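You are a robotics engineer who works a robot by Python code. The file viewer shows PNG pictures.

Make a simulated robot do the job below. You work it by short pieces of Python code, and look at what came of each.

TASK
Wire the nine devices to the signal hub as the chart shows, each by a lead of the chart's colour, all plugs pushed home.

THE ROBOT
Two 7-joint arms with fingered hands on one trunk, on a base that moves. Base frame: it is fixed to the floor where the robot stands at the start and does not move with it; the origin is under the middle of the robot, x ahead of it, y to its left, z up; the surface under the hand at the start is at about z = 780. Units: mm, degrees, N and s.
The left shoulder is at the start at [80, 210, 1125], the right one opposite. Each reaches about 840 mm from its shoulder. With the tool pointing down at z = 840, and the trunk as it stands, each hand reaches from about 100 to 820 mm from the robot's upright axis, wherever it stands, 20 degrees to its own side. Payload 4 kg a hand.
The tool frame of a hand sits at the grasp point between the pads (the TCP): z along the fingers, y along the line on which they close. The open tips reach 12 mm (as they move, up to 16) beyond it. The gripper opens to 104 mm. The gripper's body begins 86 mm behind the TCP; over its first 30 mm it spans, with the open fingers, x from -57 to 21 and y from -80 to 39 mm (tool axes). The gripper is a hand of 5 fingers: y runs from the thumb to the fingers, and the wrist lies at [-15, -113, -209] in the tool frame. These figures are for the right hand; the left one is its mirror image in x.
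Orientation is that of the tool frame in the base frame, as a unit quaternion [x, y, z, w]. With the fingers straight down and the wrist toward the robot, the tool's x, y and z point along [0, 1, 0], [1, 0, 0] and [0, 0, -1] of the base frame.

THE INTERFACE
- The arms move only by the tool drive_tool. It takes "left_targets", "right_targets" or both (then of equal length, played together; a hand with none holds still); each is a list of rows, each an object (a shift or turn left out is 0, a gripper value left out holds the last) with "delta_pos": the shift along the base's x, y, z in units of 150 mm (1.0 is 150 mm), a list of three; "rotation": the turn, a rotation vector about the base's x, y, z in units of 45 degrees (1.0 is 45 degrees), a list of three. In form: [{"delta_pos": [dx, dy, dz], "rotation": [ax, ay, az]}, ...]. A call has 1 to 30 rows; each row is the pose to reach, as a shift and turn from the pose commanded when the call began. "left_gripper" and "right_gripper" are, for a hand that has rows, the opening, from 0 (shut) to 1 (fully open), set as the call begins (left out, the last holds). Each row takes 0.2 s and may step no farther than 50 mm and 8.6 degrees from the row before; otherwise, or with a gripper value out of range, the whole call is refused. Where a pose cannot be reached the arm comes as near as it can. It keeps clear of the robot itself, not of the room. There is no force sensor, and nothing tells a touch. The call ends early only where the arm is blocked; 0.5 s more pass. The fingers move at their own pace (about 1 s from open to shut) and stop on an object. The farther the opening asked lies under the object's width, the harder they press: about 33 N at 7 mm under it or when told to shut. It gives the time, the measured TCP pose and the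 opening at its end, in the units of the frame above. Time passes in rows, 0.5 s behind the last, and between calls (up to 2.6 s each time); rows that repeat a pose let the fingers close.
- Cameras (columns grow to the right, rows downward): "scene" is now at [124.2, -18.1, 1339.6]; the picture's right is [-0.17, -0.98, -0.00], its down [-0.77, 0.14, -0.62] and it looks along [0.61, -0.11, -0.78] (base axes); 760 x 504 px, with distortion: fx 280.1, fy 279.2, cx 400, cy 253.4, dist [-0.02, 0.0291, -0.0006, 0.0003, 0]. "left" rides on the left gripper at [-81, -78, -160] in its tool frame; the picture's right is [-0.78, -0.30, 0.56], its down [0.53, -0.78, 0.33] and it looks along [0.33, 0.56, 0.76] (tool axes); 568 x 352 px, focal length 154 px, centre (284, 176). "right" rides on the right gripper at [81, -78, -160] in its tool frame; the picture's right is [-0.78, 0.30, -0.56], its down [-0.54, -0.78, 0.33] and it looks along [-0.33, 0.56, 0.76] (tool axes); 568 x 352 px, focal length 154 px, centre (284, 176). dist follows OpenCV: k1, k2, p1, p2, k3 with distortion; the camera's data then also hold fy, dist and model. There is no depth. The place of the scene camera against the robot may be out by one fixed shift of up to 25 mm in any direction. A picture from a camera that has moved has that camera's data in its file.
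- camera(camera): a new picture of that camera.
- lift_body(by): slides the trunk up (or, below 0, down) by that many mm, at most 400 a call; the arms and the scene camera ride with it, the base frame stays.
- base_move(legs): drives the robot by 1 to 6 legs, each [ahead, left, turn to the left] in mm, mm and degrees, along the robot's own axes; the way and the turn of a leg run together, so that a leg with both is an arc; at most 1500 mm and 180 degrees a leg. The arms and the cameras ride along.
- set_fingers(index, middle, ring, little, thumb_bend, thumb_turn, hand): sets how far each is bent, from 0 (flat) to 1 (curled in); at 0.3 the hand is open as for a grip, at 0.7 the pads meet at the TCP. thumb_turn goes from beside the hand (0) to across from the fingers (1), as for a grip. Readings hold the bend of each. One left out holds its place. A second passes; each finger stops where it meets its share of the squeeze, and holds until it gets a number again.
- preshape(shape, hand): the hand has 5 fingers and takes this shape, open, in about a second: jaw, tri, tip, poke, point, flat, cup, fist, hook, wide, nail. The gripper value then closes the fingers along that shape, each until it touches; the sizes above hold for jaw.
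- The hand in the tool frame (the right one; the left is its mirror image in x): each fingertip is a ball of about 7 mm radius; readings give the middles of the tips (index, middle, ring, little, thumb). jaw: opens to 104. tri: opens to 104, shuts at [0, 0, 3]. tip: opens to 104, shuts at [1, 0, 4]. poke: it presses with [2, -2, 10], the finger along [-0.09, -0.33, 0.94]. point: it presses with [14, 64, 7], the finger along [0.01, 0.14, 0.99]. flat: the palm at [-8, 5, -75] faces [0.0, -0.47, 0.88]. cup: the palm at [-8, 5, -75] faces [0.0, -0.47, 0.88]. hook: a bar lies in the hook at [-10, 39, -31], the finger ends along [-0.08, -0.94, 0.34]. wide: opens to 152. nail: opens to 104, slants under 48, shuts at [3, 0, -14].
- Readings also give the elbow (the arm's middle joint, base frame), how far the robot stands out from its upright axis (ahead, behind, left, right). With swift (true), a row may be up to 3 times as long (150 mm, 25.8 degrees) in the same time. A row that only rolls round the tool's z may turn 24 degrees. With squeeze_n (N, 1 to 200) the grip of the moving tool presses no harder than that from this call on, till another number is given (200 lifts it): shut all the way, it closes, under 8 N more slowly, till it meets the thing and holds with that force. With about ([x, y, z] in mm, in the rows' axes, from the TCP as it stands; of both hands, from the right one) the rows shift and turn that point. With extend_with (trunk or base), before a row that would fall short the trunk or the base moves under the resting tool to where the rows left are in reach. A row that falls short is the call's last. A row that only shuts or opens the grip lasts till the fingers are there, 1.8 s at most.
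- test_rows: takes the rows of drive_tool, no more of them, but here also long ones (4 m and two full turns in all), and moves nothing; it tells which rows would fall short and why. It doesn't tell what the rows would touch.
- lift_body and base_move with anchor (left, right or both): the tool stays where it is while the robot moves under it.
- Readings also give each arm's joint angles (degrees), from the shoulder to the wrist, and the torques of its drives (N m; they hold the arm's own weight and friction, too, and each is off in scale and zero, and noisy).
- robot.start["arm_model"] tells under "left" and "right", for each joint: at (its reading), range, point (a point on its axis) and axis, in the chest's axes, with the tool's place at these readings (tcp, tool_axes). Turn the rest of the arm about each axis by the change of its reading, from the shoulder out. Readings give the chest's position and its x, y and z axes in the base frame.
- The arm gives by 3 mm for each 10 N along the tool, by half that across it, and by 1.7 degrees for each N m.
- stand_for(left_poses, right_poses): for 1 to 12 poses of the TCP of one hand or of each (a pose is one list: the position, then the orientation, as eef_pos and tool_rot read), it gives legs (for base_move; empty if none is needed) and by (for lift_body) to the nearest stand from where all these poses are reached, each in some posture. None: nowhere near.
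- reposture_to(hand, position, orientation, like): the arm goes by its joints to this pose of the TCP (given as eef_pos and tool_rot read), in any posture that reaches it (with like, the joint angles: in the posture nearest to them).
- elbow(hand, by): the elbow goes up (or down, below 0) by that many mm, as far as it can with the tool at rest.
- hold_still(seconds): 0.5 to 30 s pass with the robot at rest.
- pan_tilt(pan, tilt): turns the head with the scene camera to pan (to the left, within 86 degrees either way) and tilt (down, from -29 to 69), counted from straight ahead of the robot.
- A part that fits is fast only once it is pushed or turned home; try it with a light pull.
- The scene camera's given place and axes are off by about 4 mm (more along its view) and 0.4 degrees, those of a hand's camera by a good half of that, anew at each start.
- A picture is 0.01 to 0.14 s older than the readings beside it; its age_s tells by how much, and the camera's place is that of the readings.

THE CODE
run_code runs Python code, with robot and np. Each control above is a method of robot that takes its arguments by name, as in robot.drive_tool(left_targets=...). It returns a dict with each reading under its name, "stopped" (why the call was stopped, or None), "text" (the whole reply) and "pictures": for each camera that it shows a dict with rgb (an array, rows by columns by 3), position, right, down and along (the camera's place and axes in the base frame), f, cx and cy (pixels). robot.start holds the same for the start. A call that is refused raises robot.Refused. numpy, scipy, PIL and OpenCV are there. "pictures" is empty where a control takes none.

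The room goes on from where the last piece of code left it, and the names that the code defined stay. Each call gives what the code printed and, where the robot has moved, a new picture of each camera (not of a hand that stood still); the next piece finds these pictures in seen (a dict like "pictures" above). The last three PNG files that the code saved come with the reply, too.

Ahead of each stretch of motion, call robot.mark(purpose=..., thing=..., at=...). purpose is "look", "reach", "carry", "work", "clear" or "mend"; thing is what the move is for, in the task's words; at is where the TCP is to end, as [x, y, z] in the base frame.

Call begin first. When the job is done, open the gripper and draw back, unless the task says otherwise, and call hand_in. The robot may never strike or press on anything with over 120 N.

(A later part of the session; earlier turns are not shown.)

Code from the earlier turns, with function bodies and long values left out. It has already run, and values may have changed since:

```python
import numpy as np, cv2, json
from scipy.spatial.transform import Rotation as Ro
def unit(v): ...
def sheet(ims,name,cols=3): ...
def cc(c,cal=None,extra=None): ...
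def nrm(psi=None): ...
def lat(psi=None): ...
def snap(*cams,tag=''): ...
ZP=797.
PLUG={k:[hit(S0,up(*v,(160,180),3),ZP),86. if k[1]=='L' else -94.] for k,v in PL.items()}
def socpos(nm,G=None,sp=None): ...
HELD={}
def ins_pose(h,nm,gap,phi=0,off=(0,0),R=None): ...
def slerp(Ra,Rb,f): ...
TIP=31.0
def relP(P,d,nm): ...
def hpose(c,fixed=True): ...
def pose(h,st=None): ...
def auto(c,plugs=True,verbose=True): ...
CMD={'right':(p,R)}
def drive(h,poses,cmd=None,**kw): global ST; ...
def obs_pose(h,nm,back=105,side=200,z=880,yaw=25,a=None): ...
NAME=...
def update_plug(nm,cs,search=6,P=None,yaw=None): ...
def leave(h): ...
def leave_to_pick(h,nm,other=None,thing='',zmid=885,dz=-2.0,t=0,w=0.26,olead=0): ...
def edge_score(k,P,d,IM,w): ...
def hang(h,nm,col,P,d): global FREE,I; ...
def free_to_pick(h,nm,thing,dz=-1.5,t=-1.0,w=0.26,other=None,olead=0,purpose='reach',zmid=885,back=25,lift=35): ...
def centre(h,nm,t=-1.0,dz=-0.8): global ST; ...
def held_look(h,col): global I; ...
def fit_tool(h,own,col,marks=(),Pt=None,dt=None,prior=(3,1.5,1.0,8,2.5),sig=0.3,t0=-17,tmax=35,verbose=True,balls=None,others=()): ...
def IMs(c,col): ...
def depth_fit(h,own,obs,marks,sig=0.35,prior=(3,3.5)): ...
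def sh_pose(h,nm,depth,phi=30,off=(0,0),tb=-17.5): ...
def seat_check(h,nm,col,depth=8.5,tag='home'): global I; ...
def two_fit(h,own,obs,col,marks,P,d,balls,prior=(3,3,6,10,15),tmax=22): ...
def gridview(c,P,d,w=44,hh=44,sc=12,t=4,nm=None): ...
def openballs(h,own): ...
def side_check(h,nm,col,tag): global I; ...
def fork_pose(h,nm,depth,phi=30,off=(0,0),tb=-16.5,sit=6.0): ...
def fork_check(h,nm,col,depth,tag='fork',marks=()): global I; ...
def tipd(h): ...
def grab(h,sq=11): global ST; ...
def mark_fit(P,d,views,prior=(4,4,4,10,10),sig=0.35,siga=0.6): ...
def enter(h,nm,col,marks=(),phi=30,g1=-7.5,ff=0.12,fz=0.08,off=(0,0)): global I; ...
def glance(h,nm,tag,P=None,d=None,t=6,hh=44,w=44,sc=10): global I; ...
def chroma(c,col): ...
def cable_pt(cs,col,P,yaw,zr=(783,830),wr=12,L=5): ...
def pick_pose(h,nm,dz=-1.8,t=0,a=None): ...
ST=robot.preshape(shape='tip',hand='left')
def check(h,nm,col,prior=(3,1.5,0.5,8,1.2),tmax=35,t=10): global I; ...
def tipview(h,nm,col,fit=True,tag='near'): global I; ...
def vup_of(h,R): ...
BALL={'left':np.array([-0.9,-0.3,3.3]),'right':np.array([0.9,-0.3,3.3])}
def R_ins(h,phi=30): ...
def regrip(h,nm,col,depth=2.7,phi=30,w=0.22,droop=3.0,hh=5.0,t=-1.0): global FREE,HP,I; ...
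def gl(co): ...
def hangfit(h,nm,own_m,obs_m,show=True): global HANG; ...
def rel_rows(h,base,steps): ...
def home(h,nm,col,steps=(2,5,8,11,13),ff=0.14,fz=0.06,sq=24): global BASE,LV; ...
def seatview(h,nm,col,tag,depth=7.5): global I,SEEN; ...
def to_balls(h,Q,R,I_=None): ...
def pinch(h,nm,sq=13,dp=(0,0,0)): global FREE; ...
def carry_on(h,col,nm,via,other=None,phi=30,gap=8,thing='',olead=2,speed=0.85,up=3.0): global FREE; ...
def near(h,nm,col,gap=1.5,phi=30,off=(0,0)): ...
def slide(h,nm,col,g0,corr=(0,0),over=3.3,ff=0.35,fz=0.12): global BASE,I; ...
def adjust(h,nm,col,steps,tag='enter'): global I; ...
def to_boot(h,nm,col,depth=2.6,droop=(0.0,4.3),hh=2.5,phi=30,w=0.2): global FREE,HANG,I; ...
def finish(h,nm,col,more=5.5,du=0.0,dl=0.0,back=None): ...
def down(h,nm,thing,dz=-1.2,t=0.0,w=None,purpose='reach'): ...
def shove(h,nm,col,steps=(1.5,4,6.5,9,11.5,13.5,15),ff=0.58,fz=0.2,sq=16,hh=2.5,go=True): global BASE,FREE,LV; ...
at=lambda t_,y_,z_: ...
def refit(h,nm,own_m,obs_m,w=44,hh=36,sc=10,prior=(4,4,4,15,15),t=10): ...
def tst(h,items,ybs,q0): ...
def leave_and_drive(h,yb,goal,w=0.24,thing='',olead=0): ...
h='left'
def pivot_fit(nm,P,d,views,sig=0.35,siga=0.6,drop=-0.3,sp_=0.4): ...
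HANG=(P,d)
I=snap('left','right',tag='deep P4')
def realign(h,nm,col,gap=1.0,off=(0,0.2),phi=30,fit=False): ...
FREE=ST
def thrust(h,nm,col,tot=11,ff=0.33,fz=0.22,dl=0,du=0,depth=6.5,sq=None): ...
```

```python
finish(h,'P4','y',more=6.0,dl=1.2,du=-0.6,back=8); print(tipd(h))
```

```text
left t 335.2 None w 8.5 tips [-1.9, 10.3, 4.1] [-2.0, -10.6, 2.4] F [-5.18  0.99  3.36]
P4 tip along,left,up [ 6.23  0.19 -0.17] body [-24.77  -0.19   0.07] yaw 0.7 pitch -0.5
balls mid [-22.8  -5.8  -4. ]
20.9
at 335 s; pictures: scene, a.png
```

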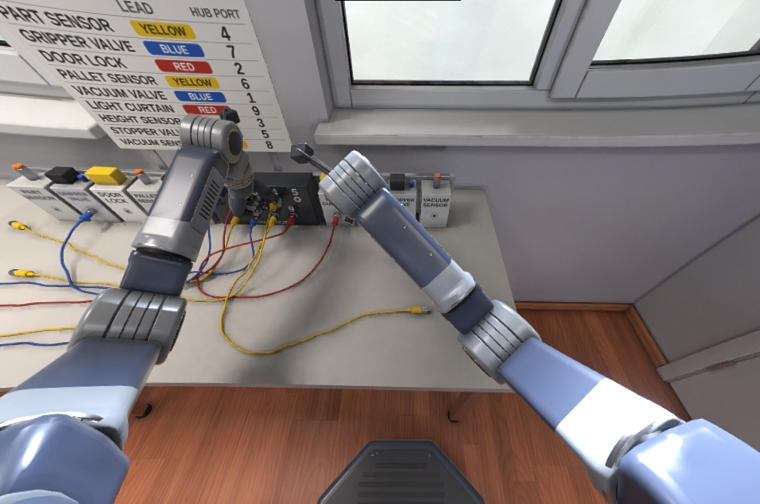

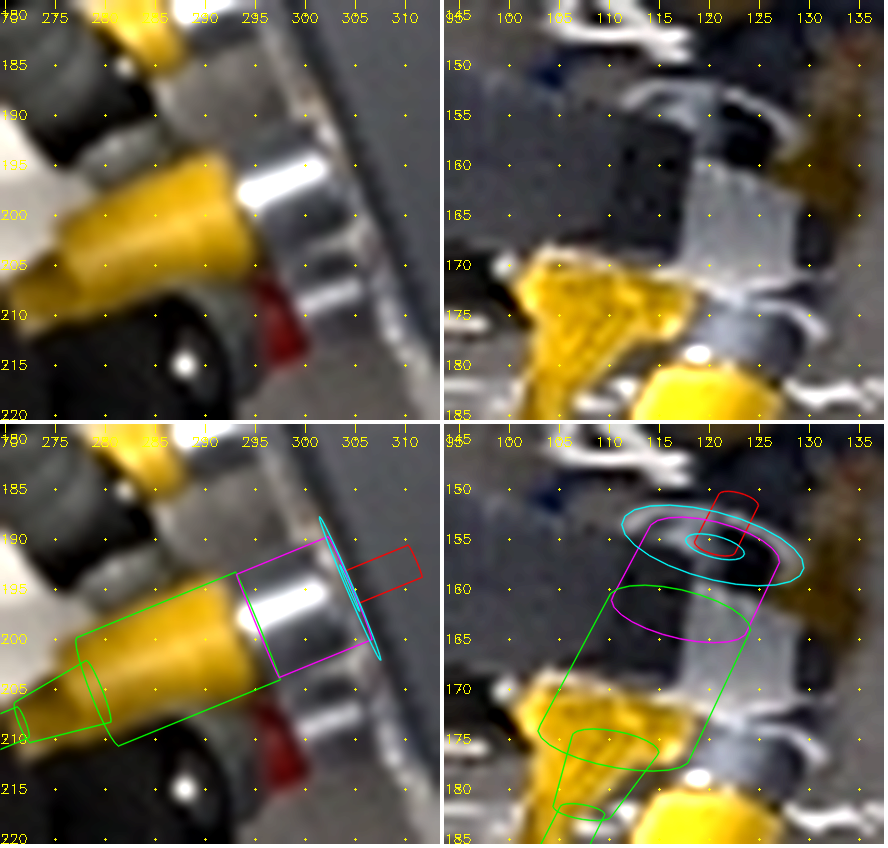

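```python
SCOL={'GRIP':'b','P7':'b','LIGHT':'r','P9':'r','P6':'y','P2':'r','P1':'b','P8':'y','P4':'y','VACS':'y','STOP':'b','HEIGHT':'y','P3':'y','P5':'b','VACV':'b','PALLET':'y','DOOR':'r','PART':'y'}
I=snap('left','right',tag='cmp P4')
for c in I.values(): auto(c)
for c in('left','right'):
    k=cc(I[c]); ims=[gridview(I[c],socpos(n)-nrm()*(TIP-8.5),nrm(),nm=n,sc=7,hh=40,w=46,t=8)[1] for n in('P1','P2','P4','P8','P9')]
    sheet(ims,f'{c}.png',5)
```

```text
locate 332 left pts 1 edges 138 fix [-0.21 -0.57  0.37 -0.02  0.13 -0.04] sd [0.42 0.53 0.28] rms 0.51
locate 333 right pts 2 edges 162 fix [-0.29  0.41  0.03 -0.    0.06  0.06] sd [0.57 0.56 0.46] rms 0.29
code31:6: RuntimeWarning: invalid value encountered in divide
  im=np.clip((im-lo)/(hi-lo)*255,0,255).astype(np.uint8).copy()
code31:6: RuntimeWarning: invalid value encountered in cast
  im=np.clip((im-lo)/(hi-lo)*255,0,255).astype(np.uint8).copy()
at 335 s; pictures: left.png, right.png
```

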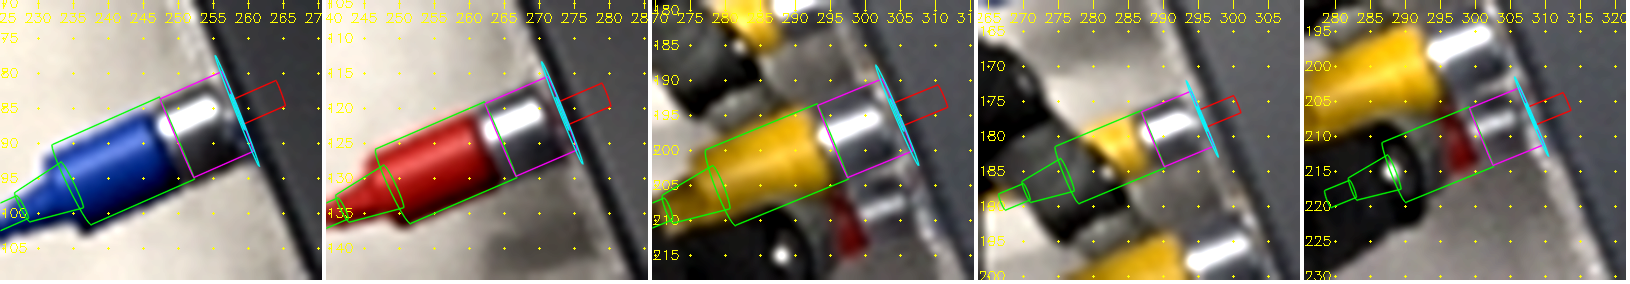

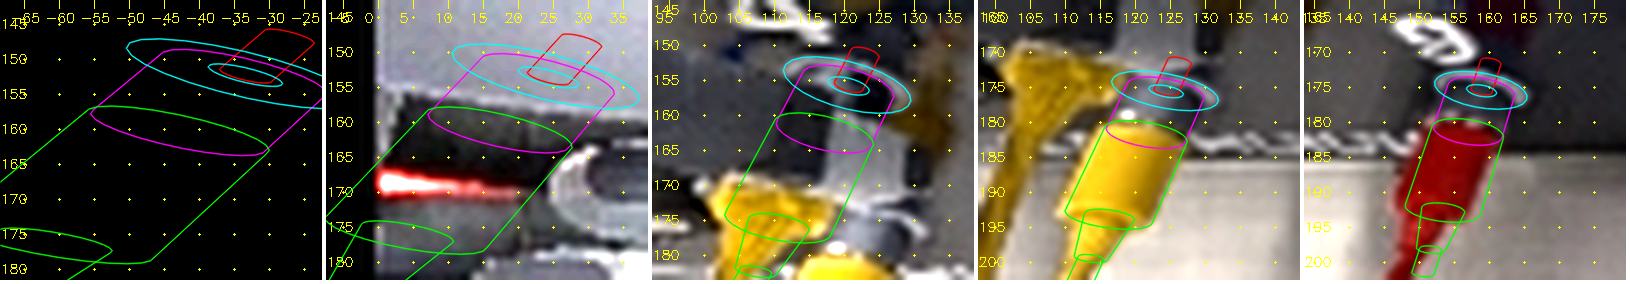

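```python
leave_to_pick(h,'7R',other=[obs_pose('right','VACS',100,215,885,25)],thing='yellow lead for the VACUUM SENSOR',dz=-0.6,t=0.5,w=0.23,zmid=900)
```

```text
rows 20 t 340.2 None left [371.7, -1021.4, 793.2] w 24.1 q [ 36.  35. -88. 109.  13. -72.  72.] el [ 164. -653.  879.] right [506.4, -1294.2, 885.1] w 26.2 q [ 30.  36. -15.  95.  19. -87.  26.] el [  141. -1272.   870.]
pinch-plug along,side,up [ 2.17 -1.65 -0.26] tips [-0.2, 19.4, 4.1] [0.3, -20.2, 2.9] tq [0.33, 4.01, 2.67, 5.04, -0.54, -0.22, -0.3]
at 340 s; pictures: scene, right, left, a.png
```

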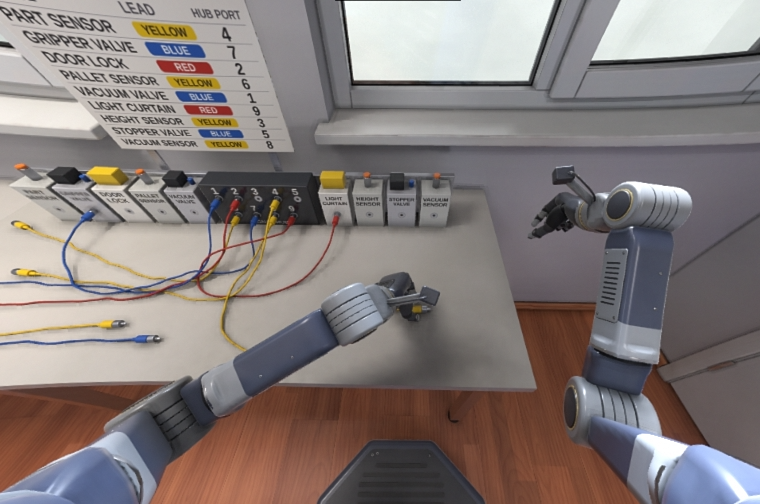

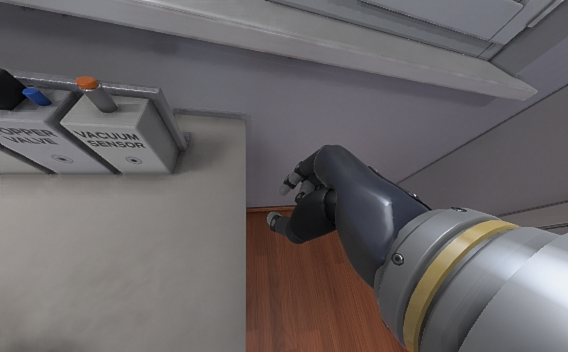

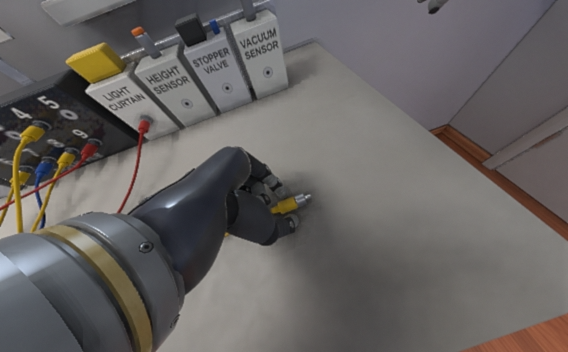

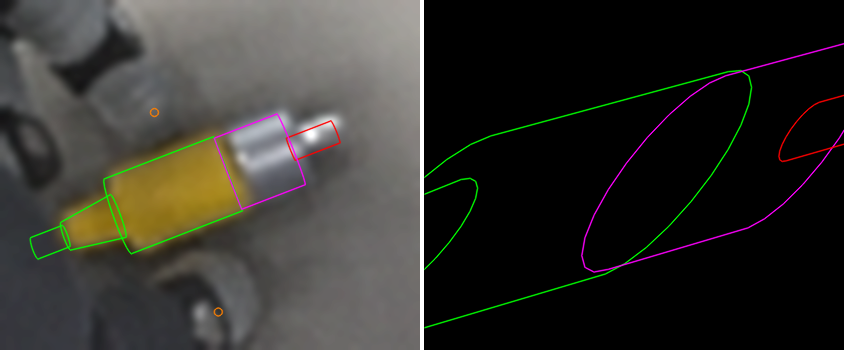

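```python
pinch(h,'7R',sq=12,dp=(-0.8,2.4,0.6))
```

```text
left t 340.9 None w 11.6 tips [0.3, 14.8, 3.7] [0.2, -14.1, 3.6] F [-1.45 -0.18  1.09]
tip distance 28.9 ball heights [0.1, 0.8]
HELD [0.81 1.35 3.95]
at 341 s; pictures: scene, left
```

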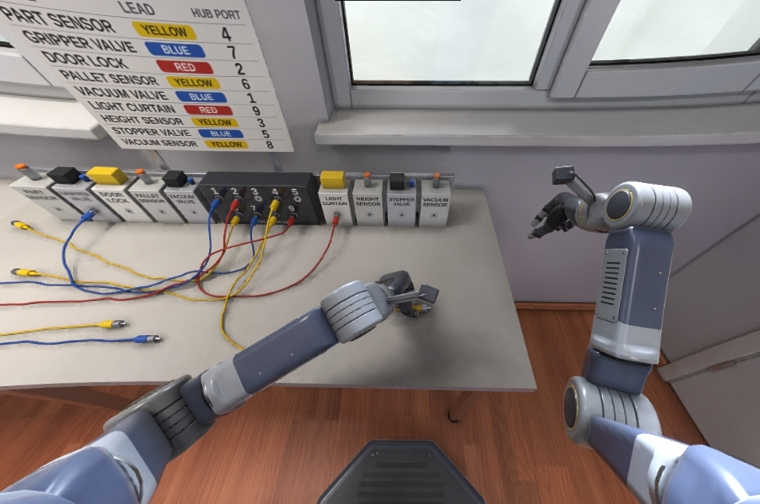

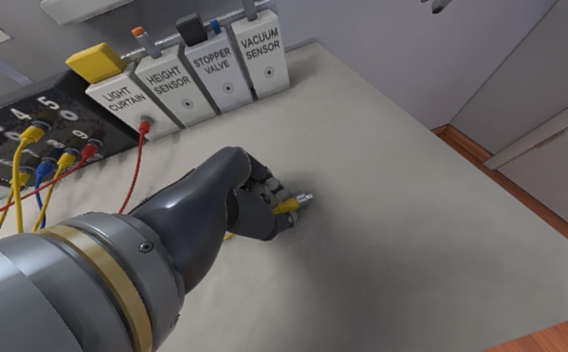

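```python
pinch(h,'7R',sq=12,dp=(0,0,0.5))
```

```text
left t 342.3 None w 11.0 tips [-1.0, 12.6, 4.3] [0.2, -13.2, 2.5] F [ 0.69 -0.    3.74]
tip distance 25.8 ball heights [-0.0, 1.7]
HELD [-2.33  0.7   5.2 ]
at 342 s; pictures: scene
```

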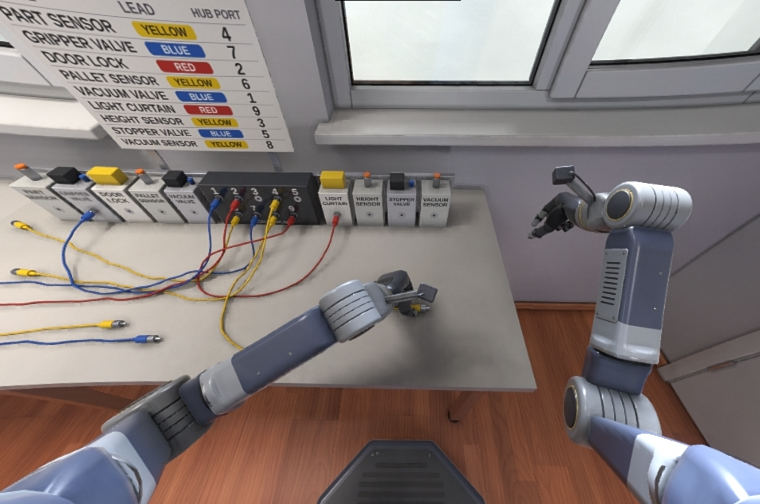

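```python
I=snap('left',tag='grip 7R'); auto(I['left'])
print(pose(h)[0],CMD[h][0],np.degrees(Ro.from_matrix(pose(h)[1]@CMD[h][1].T).as_rotvec()))
r_=fit_tool(h,I[h],'y',prior=(3,1.5,0.5,6,1.2)); p,R=hpose(I[h])
sheet(list(gridview(I[h],p+R@r_[0],R@r_[1],sc=10,hh=46,w=56,t=3)),'a.png',2)
```

```text
locate 337 left pts 4 edges 233 fix [-0.55  1.09 -1.01  0.09  0.19 -0.02] sd [0.5  0.61 0.54] rms 0.27
[  374.34 -1016.06   792.51] [  375.79 -1018.02   792.63] [-0.05  0.31  0.03]
dx [-0.52  2.55  0.11  8.52  0.35] P [-1.9   3.25  4.89] d [-91.18  14.81  38.3 ] tip [-30.17   7.84  16.76] score 9.8
at 342 s; pictures: a.png
```

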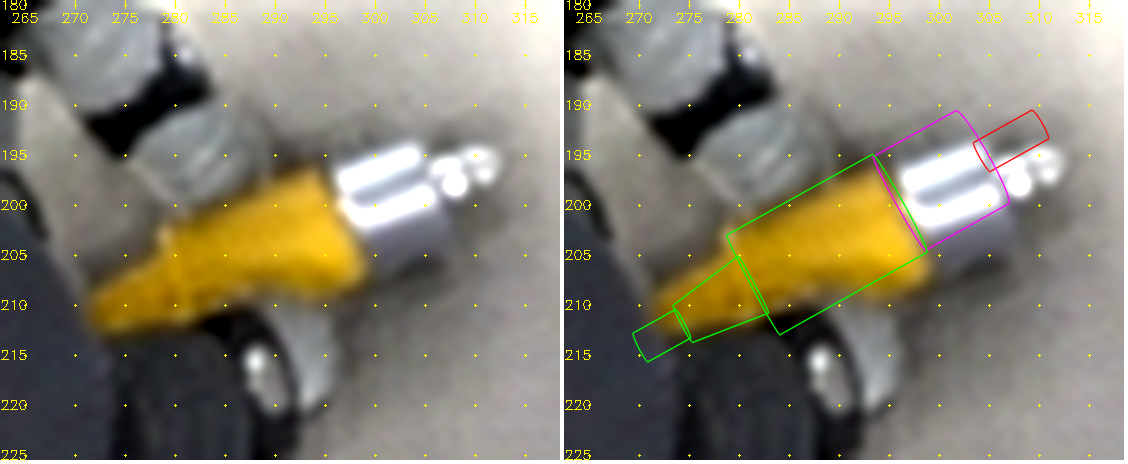

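```python
HELD[h]=(np.array([-2.0,1.5,4.7]),unit(np.array([-0.92,-0.01,0.39]))); p0=CMD[h][0]
carry_on(h,'y','VACS',[(p0+[1,1,14],0.01),(p0+[35,-10,45],0.22),((500,-1068,842),0.75)],gap=8,up=0.7,thing='yellow plug to the VACUUM SENSOR')
```

```text
rows 20 t 347.2 None left [582.5, -1083.1, 829.9] w 10.4 q [-21.  68. -38.  37.  16. -90. 144.] el [ 285. -863.  995.]
fix [ 0.3  -1.52 -0.5 ] [-0.51  1.24 -0.23] tips [-1.0, 12.6, 4.3] [0.2, -13.2, 2.5] w 10.4
dx [0.1  0.22 0.11 1.04 0.09] P [-2.14  1.72  4.64] d [-92.13   0.81  38.88] tip [-30.7    1.97  16.69] score 16.4
VACS tip along,left,up [-7.54  0.55 -0.43] yaw 0.9 pitch 0.0
at 347 s; pictures: scene, left, a.png
```

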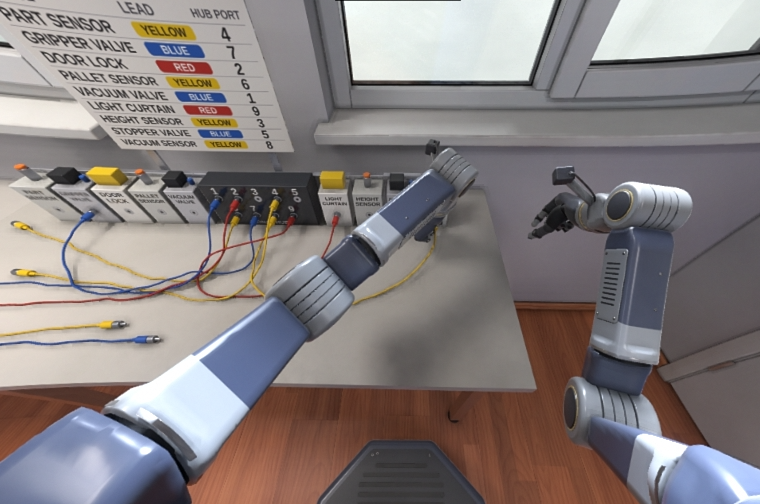

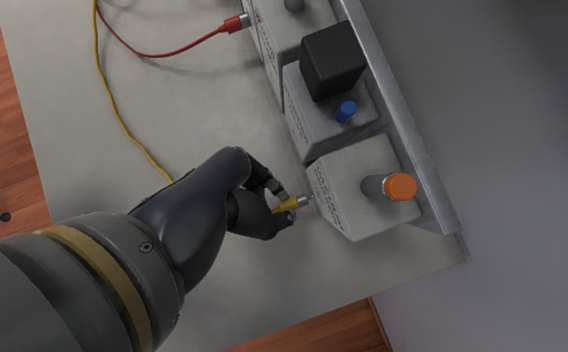

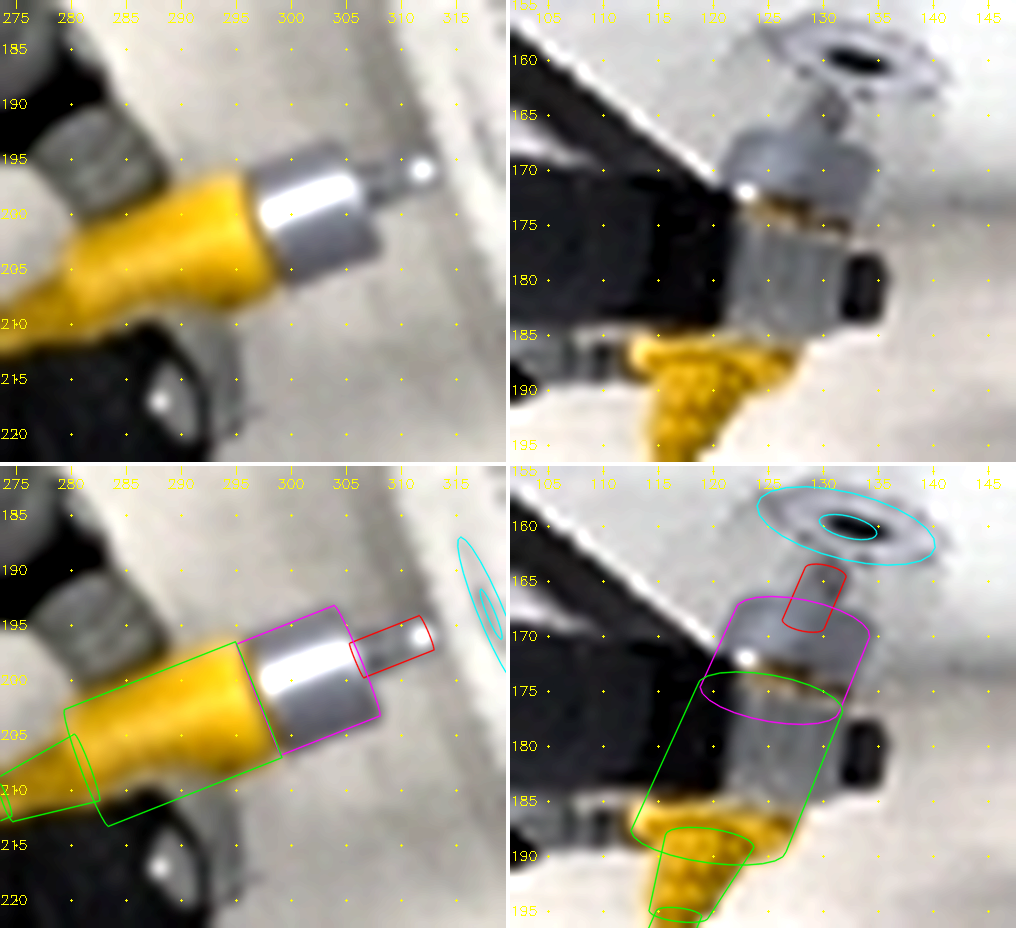

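```python
near(h,'VACS','y',gap=1.8,off=(0.0,0.2))
```

```text
VACS tip along,left,up [-7.54  0.55 -0.43] yaw 0.9 pitch 0.0
left t 348.2 None w 10.4 tips [-1.0, 12.6, 4.3] [0.2, -13.2, 2.5] F [-0.64  0.15  0.72]
hand: VACS tip along,left,up [-1.88  0.09  0.53] yaw 0.0 pitch -0.1
dx [ 0.31 -0.1   0.04 -0.11  0.06] P [-2.45  1.62  4.73] d [-92.17   0.63  38.79] tip [-31.02   1.81  16.75] score 14.3
plug: VACS tip along,left,up [-1.57 -0.01  0.66] yaw -0.0 pitch -0.0
at 348 s; pictures: scene, left, a.png
```

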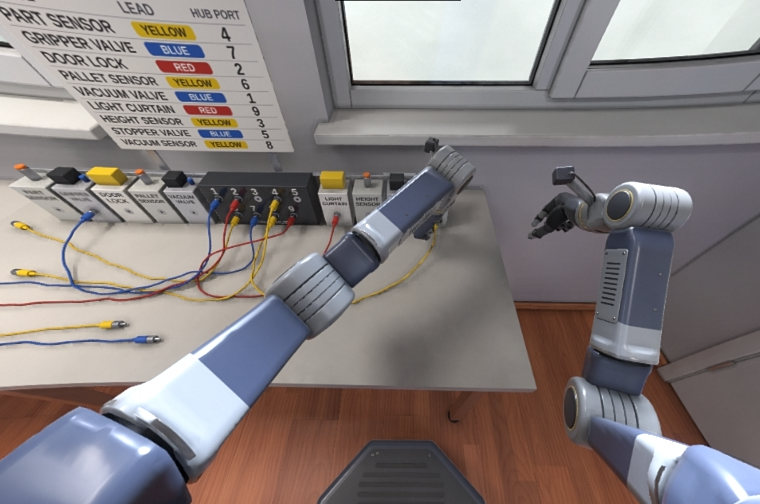

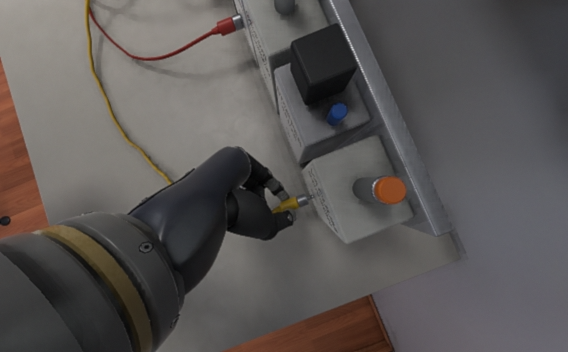

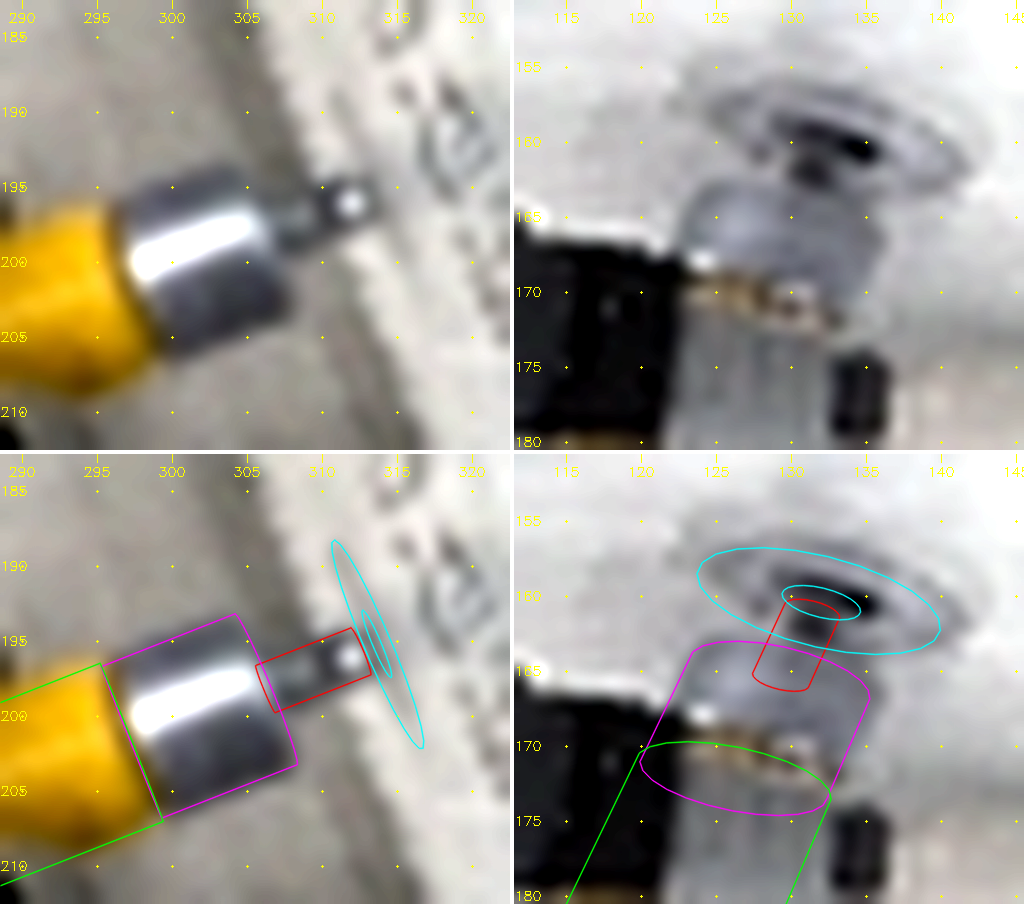

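```python
def slide2(h,nm,col,g0,corr=(0,0),adv=4.4,ff=0.3,fz=0.25):
    global FREE
    FREE=ST; sg=1 if h=='right' else -1; c0,c1=corr
    st=[(max(g0-0.7,0.2),c0,c1),(g0+1.2,c0,c1),(g0+2.8,c0+sg*ff*0.8,c1+fz*0.8),(g0+adv,c0+sg*ff*(adv-2),c1+fz*(adv-2))]
    robot.mark(purpose='work',thing='plug into '+NAME[nm],at=(CMD[h][0]+nrm()*(g0+2.5)).round(1).tolist()); adjust(h,nm,col,st); print('tipd',round(tipd(h),1))
slide2(h,'VACS','y',1.6,corr=(0.0,-0.4))
```

```text
left t 349.5 None w 10.4 tips [-1.0, 12.6, 4.3] [0.9, -12.3, 3.7] F [ 3.36 -0.34  0.28]
hand: VACS tip along,left,up [ 2.04 -1.18 -0.09] yaw -0.1 pitch -0.3
dx [-0.97  0.37  0.03  1.01  0.03] P [-1.56  1.99  4.32] d [-92.16   2.39  38.73] tip [-30.13   2.73  16.32] score 12.2
plug: VACS tip along,left,up [ 1.06 -0.36 -0.5 ] yaw 0.8 pitch -0.8
tipd 24.9
at 349 s; pictures: scene, left, a.png
```

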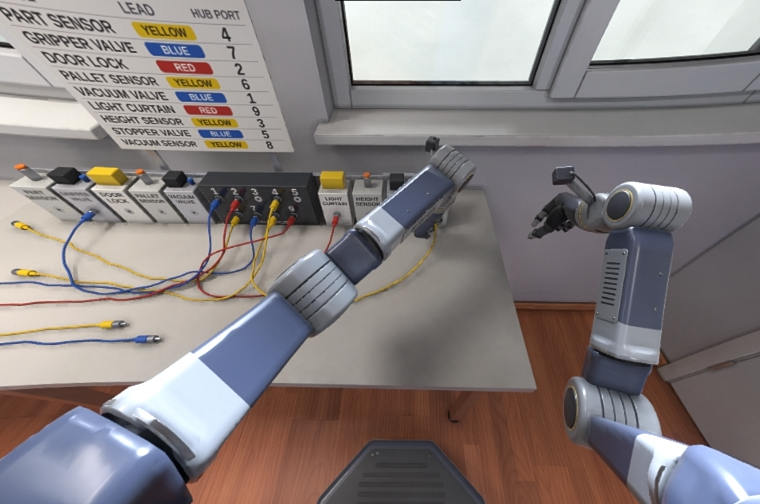

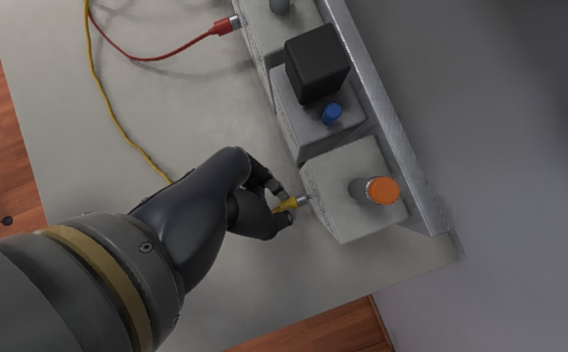

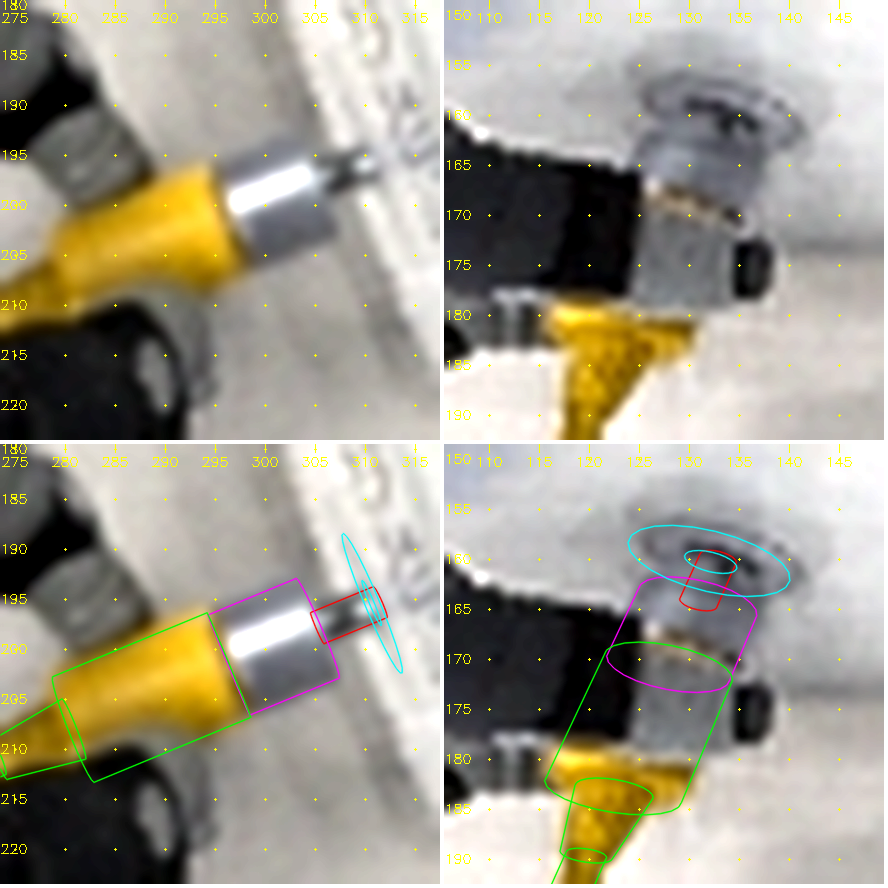

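```python
adjust(h,'VACS','y',[(0.9,-0.15,0.2),(1.8,-0.3,0.4)]); print(tipd(h))
```

```text
left t 350.1 None w 9.7 tips [-1.0, 12.6, 4.3] [-0.6, -10.9, 3.7] F [ 6.13 -0.55 -1.14]
hand: VACS tip along,left,up [ 2.96 -0.03  0.13] yaw -0.1 pitch -0.3
dx [-1.06  0.25  0.03 -0.05  0.04] P [-1.48  1.86  4.29] d [-92.2    0.55  38.73] tip [-30.06   2.03  16.29] score 12.8
plug: VACS tip along,left,up [1.9  0.2  0.07] yaw -0.2 pitch -0.3
23.5
at 350 s; pictures: scene, a.png
```

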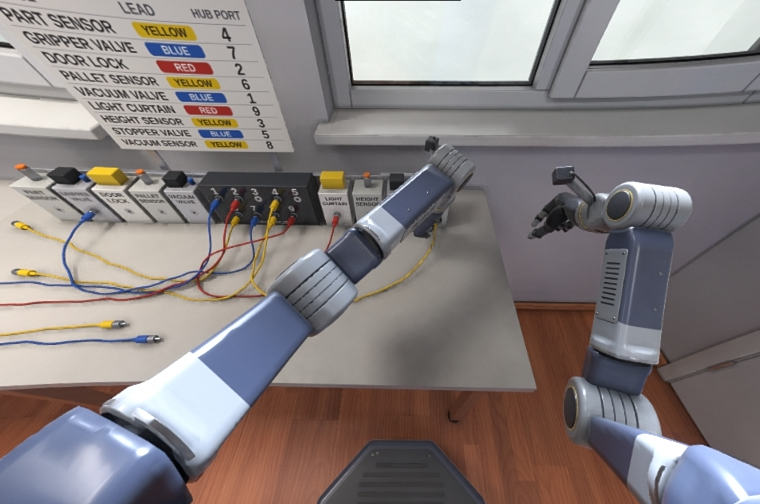

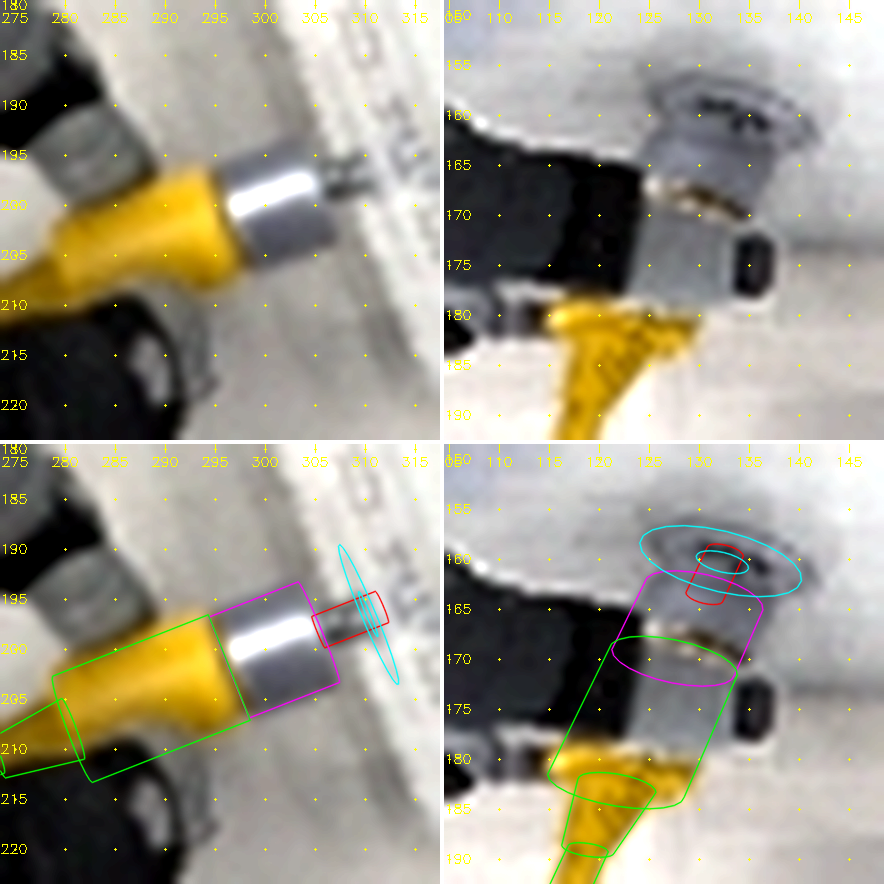

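```python
def hang_view(h,nm,col,P,d,tag='hang'):
    global I,HANG
    o='left' if h=='right' else 'right'; I=snap(h,o,tag=tag+' '+nm)
    for c in I.values(): auto(c,verbose=False)
    p,R=hpose(I[h]); ti,tt=[np.array(ST[h+'_fingertips'][i]) for i in(0,4)]; sg=1 if h=='right' else -1
    balls=[(p+R@ti,7.),(p+R@tt,7.7),(p+R@(tt+[sg*1,-4,-9]),10),(p+R@(tt+[sg*1,-10,-19]),11),(p+R@(tt+[sg*1,-16,-31]),13)]
    Pt,dt=fit_tool(h,I[h],col,Pt=R.T@(P-p),dt=R.T@d,prior=(1.5,2.5,1.5,6,3),tmax=22.5,balls=balls,verbose=False,others=[I[o]]); HANG=(p+R@Pt,R@dt); relP(*HANG,nm); P,d=HANG
    bm=p+R@BALL[h]; print('plug centre from the balls: along %.1f, pinch axis %.1f, depth h %.1f'%((P-bm)@nrm(),(P-bm)@R[:,1],(P-bm)@vup_of(h,R)))
    a=gridview(I[h],P,d,nm=nm,sc=10,hh=46,t=3);b=gridview(I[o],P,d,nm=nm,sc=10,hh=46,t=3); sheet([a[0],b[0],a[1],b[1]],'a.png',2)
def to_body(h,nm,col,depth=2.0,droop=(0,3.0),hh=4.0,w=0.2,t=-0.5):
    pc,Rc=CMD[h]; d=unit(nrm()*29+lat()*(-droop[0])+[0,0,droop[1]]); P=socpos(nm)+d*(depth-TIP)
    pg=P+d*t-vup_of(h,Rc)*hh-Rc@BALL[h]
    robot.mark(purpose='work',thing='deeper grip on the plug in '+NAME[nm],at=pg.round(1).tolist())
    drive(h,[(pc,Rc),((pc+pg)/2,Rc),(pg,Rc)],cmd=CMD[h],**{h+'_gripper':w}); hang_view(h,nm,col,P,d)
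to_body(h,'VACS','y')
```

```text
left t 352.0 None w 19.9 tips [0.0, 17.5, 4.1] [-0.7, -17.8, 3.7] F [ 0.07 -0.11 -0.75]
VACS tip along,left,up [ 1.41 -0.43 -1.87] body [-29.46   1.49  -3.96] yaw -3.5 pitch 3.9
plug centre from the balls: along 0.0, pinch axis 0.6, depth h 2.6
at 352 s; pictures: scene, left, a.png
```

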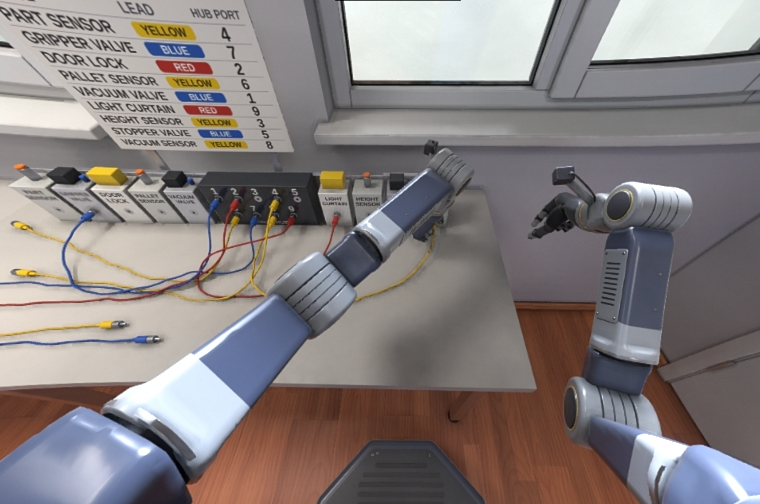

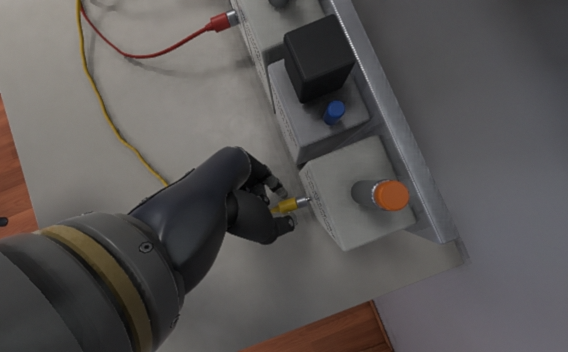

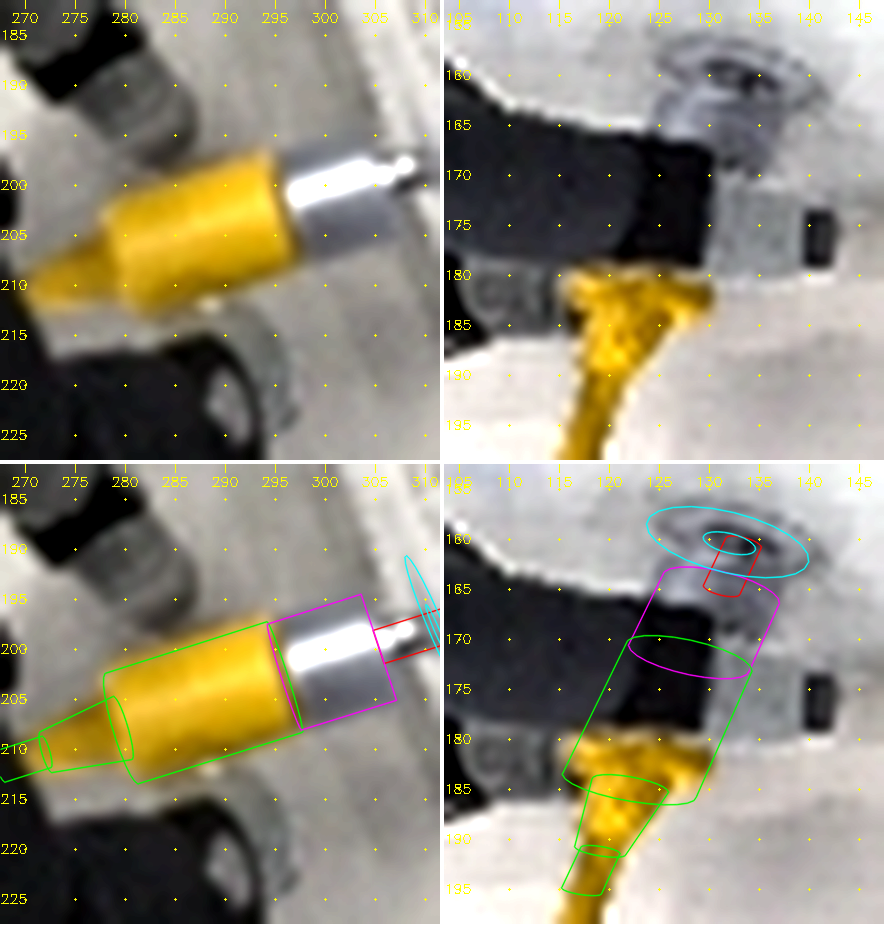

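```python
def grip_push(h,nm,col,tot=12,ff=0.28,fz=0.18,sq=20,hh=3.6,dl=0,du=0.3,lv=None):
    global FREE
    P,d=HANG; p,R=hpose(I[h]); e=P-(p+R@BALL[h]); v=vup_of(h,R); ey,eh=e@R[:,1],e@v-hh; sg=1 if h=='right' else -1
    robot.mark(purpose='work',thing='plug home in '+NAME[nm],at=(CMD[h][0]+nrm()*6).round(1).tolist()); pc,Rc=CMD[h]
    if abs(ey)>2.2 or eh<-1.6 or eh>2.2: drive(h,[(pc+R[:,1]*ey+v*eh,Rc)],cmd=CMD[h]); pc,Rc=CMD[h]; ey=eh=0
    FREE=ST; B=(pc+R[:,1]*ey*0.7+v*eh*0.5,Rc); L=(np.array([d@lat(),d[2]])*(TIP-1.5) if lv is None else np.array(lv))+[dl,du]; print('level by',L)
    ss=np.r_[0,np.linspace(1.5,tot,int(np.ceil((tot-1.5)/2.3))+1)]
    st=[(s,L[0]*min(1,s/3)+sg*ff*np.clip(s-0.5,0,9),L[1]*min(1,s/3)+fz*np.clip(s-0.5,0,9)) for s in ss]
    drive(h,rel_rows(h,B,st),cmd=CMD[h],**{h+'_gripper':0.0,'squeeze_n':sq}); print('tipd',round(tipd(h),1)); seatview(h,nm,col,'push',6.5)
grip_push(h,'VACS','y',ff=0.22,fz=0.15)
```

```text
level by [-1.82  2.29]
left t 354.5 None w 7.5 tips [-1.0, 10.9, 3.9] [1.1, -10.7, 2.2] F [8.21 0.32 5.25]
tipd 21.6
VACS tip along,left,up [7.8  0.04 0.02] body [-23.2    0.2   -0.08] yaw -0.3 pitch 0.2
balls mid [-21.9  -5.1  -5.3]
at 355 s; pictures: scene, left, a.png
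```

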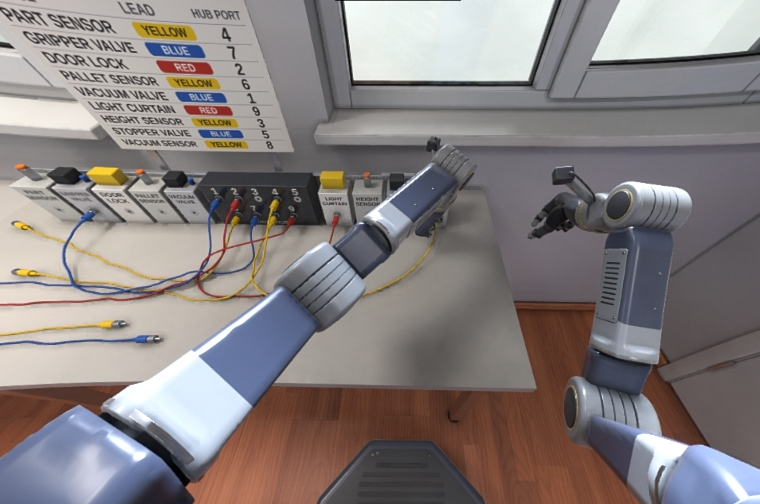

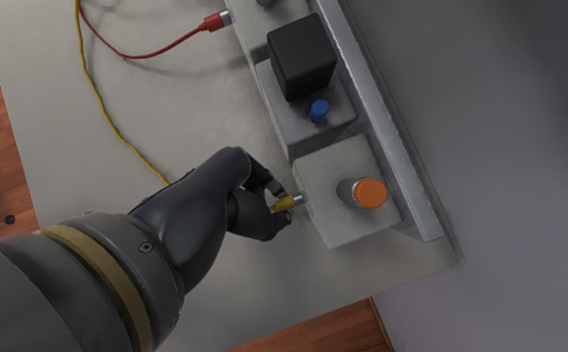

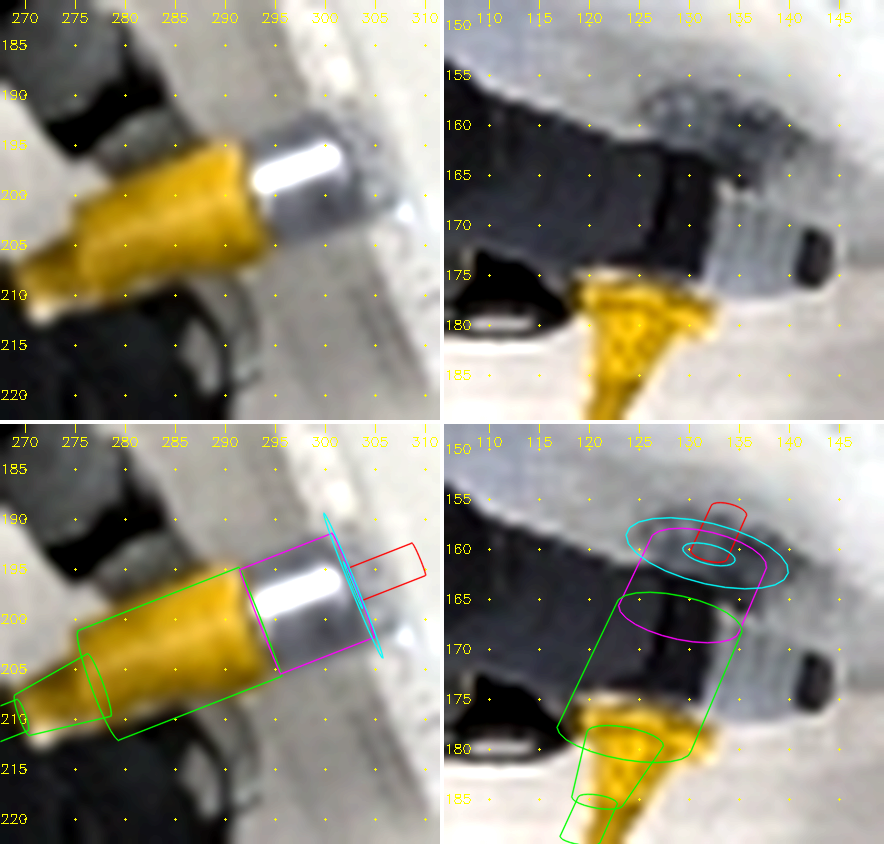

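```python
finish(h,'VACS','y',more=5.0,dl=0.6,du=-0.5,back=7.5); print(tipd(h))
```

```text
left t 356.0 None w 7.6 tips [-1.6, 7.7, 2.7] [-2.0, -10.7, 2.2] F [-3.95  3.41  4.16]
VACS tip along,left,up [8.39 0.19 0.  ] body [-22.6    0.8   -0.37] yaw -1.1 pitch 0.7
balls mid [-22.4  -5.1  -4.2]
18.4
at 356 s; pictures: scene, a.png
```

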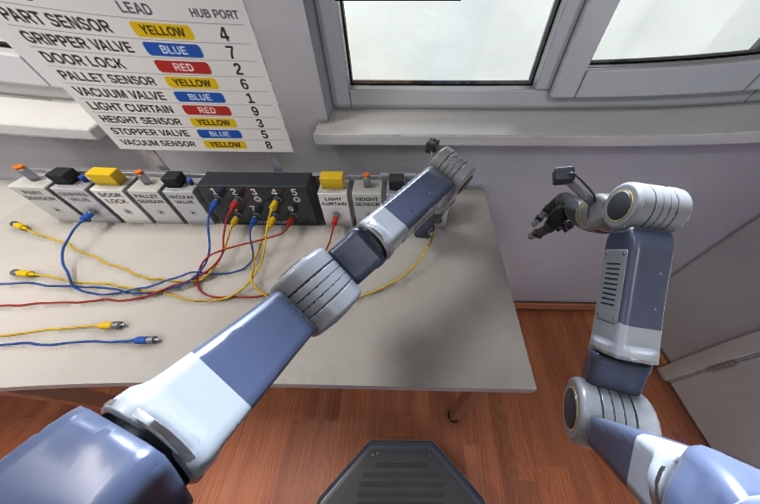

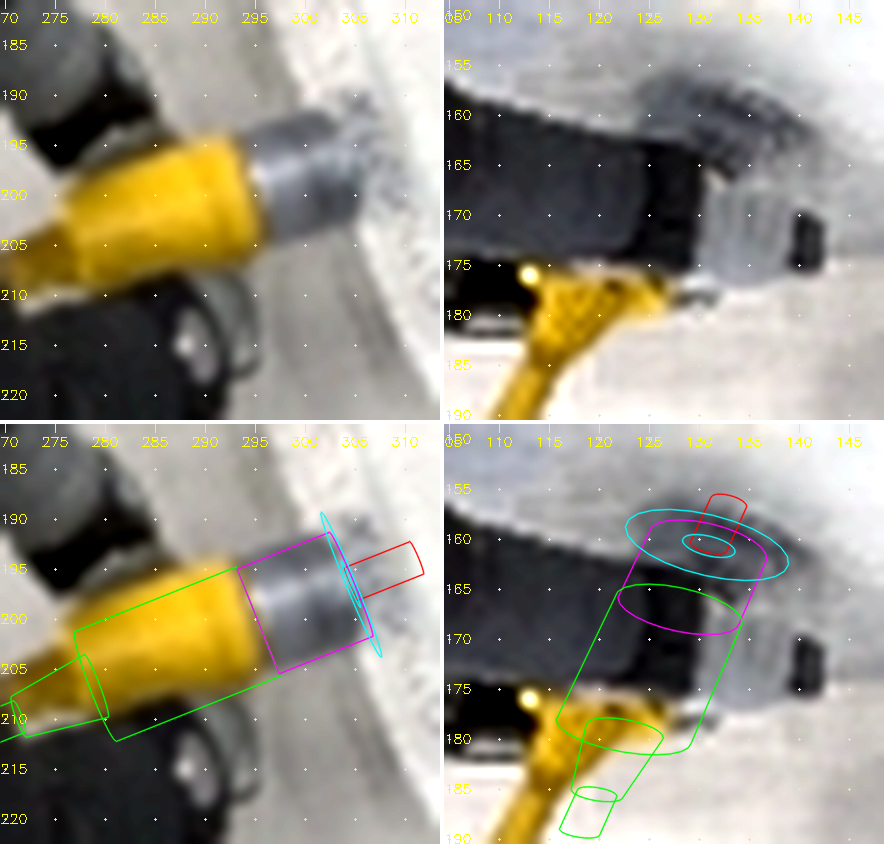

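```python
S=snap('scene',tag='plan 9R'); auto(S['scene'],verbose=False); update_plug('9R',[S['scene']]); update_plug('8R',[S['scene']])
PLUG['9R']=[np.array([332.4,-470.7,ZP]),-91.6]; PLUG['8R']=[np.array([370.0,-385.5,ZP]),-92.5]
leave_to_pick(h,'9R',thing='blue lead for the STOPPER VALVE',dz=-0.3,t=0.0,w=0.23,zmid=905)
```

```text
9R [ 332.99 -469.95  789.29] -89.1 q 0.102 moved [0.58 0.72]
8R [ 370.16 -384.55  789.29] -90.1 q 0.092 moved [0.88 0.5 ]
rows 24 t 362.5 None left [332.0, -467.4, 792.1] w 26.1 q [ 89.  41. -38.  72.  65. -94. -36.] el [  31. -581.  889.]
pinch-plug along,side,up [-2.21 -2.47  1.  ] tips [-0.8, 19.0, 4.2] [0.4, -20.3, 2.1] tq [-0.43, 8.13, 2.61, 7.75, 0.86, 0.03, -0.2]
Traceback (most recent call last):
  File "code61", line 35, in leave_to_pick
    r=both(**a); CMD[h]=(pg,Rg); at_plug(h,nm,r)
                                 ~~~~~~~^^^^^^^^
  File "code61", line 29, in at_plug
    sheet([overlay(cc(I[c]),P,dirz(yaw),w=60,h=50,sc=7,pts=ft,gain=1.4) for c in(h,o)],'a.png',2)
           ~~~~~~~^^^^^^^^^^^^^^^^^^^^^^^^^^^^^^^^^^^^^^^^^^^^^^^^^^^^^
  File "code15", line 3, in overlay
    im,(x0,y0)=crop(c['rgb'],u,w,h,sc,cv2.INTER_LANCZOS4); im=np.clip(im*gain,0,255).astype(np.uint8).copy(); T=lambda uv:np.round(((uv-[x0,y0]+0.5)*sc-0.5)*16).astype(np.int32)
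               ~~~~^^^^^^^^^^^^^^^^^^^^^^^^^^^^^^^^^^^^^^
  File "code10", line 4, in crop
    return cv2.resize(np.ascontiguousarray(pad[y0+100:y0+100+h,x0+100:x0+100+w]),None,fx=sc,fy=sc,interpolation=interp),(x0,y0)
           ~~~~~~~~~~^^^^^^^^^^^^^^^^^^^^^^^^^^^^^^^^^^^^^^^^^^^^^^^^^^^^^^^^^^^^^^^^^^^^^^^^^^^^^^^^^^^^^^^^^^^^^^^^^^
cv2.error: OpenCV(4.12.0) /io/opencv/modules/imgproc/src/resize.cpp:4208: error: (-215:Assertion failed) !ssize.empty() in function 'resize'
at 363 s; pictures: scene, left
```

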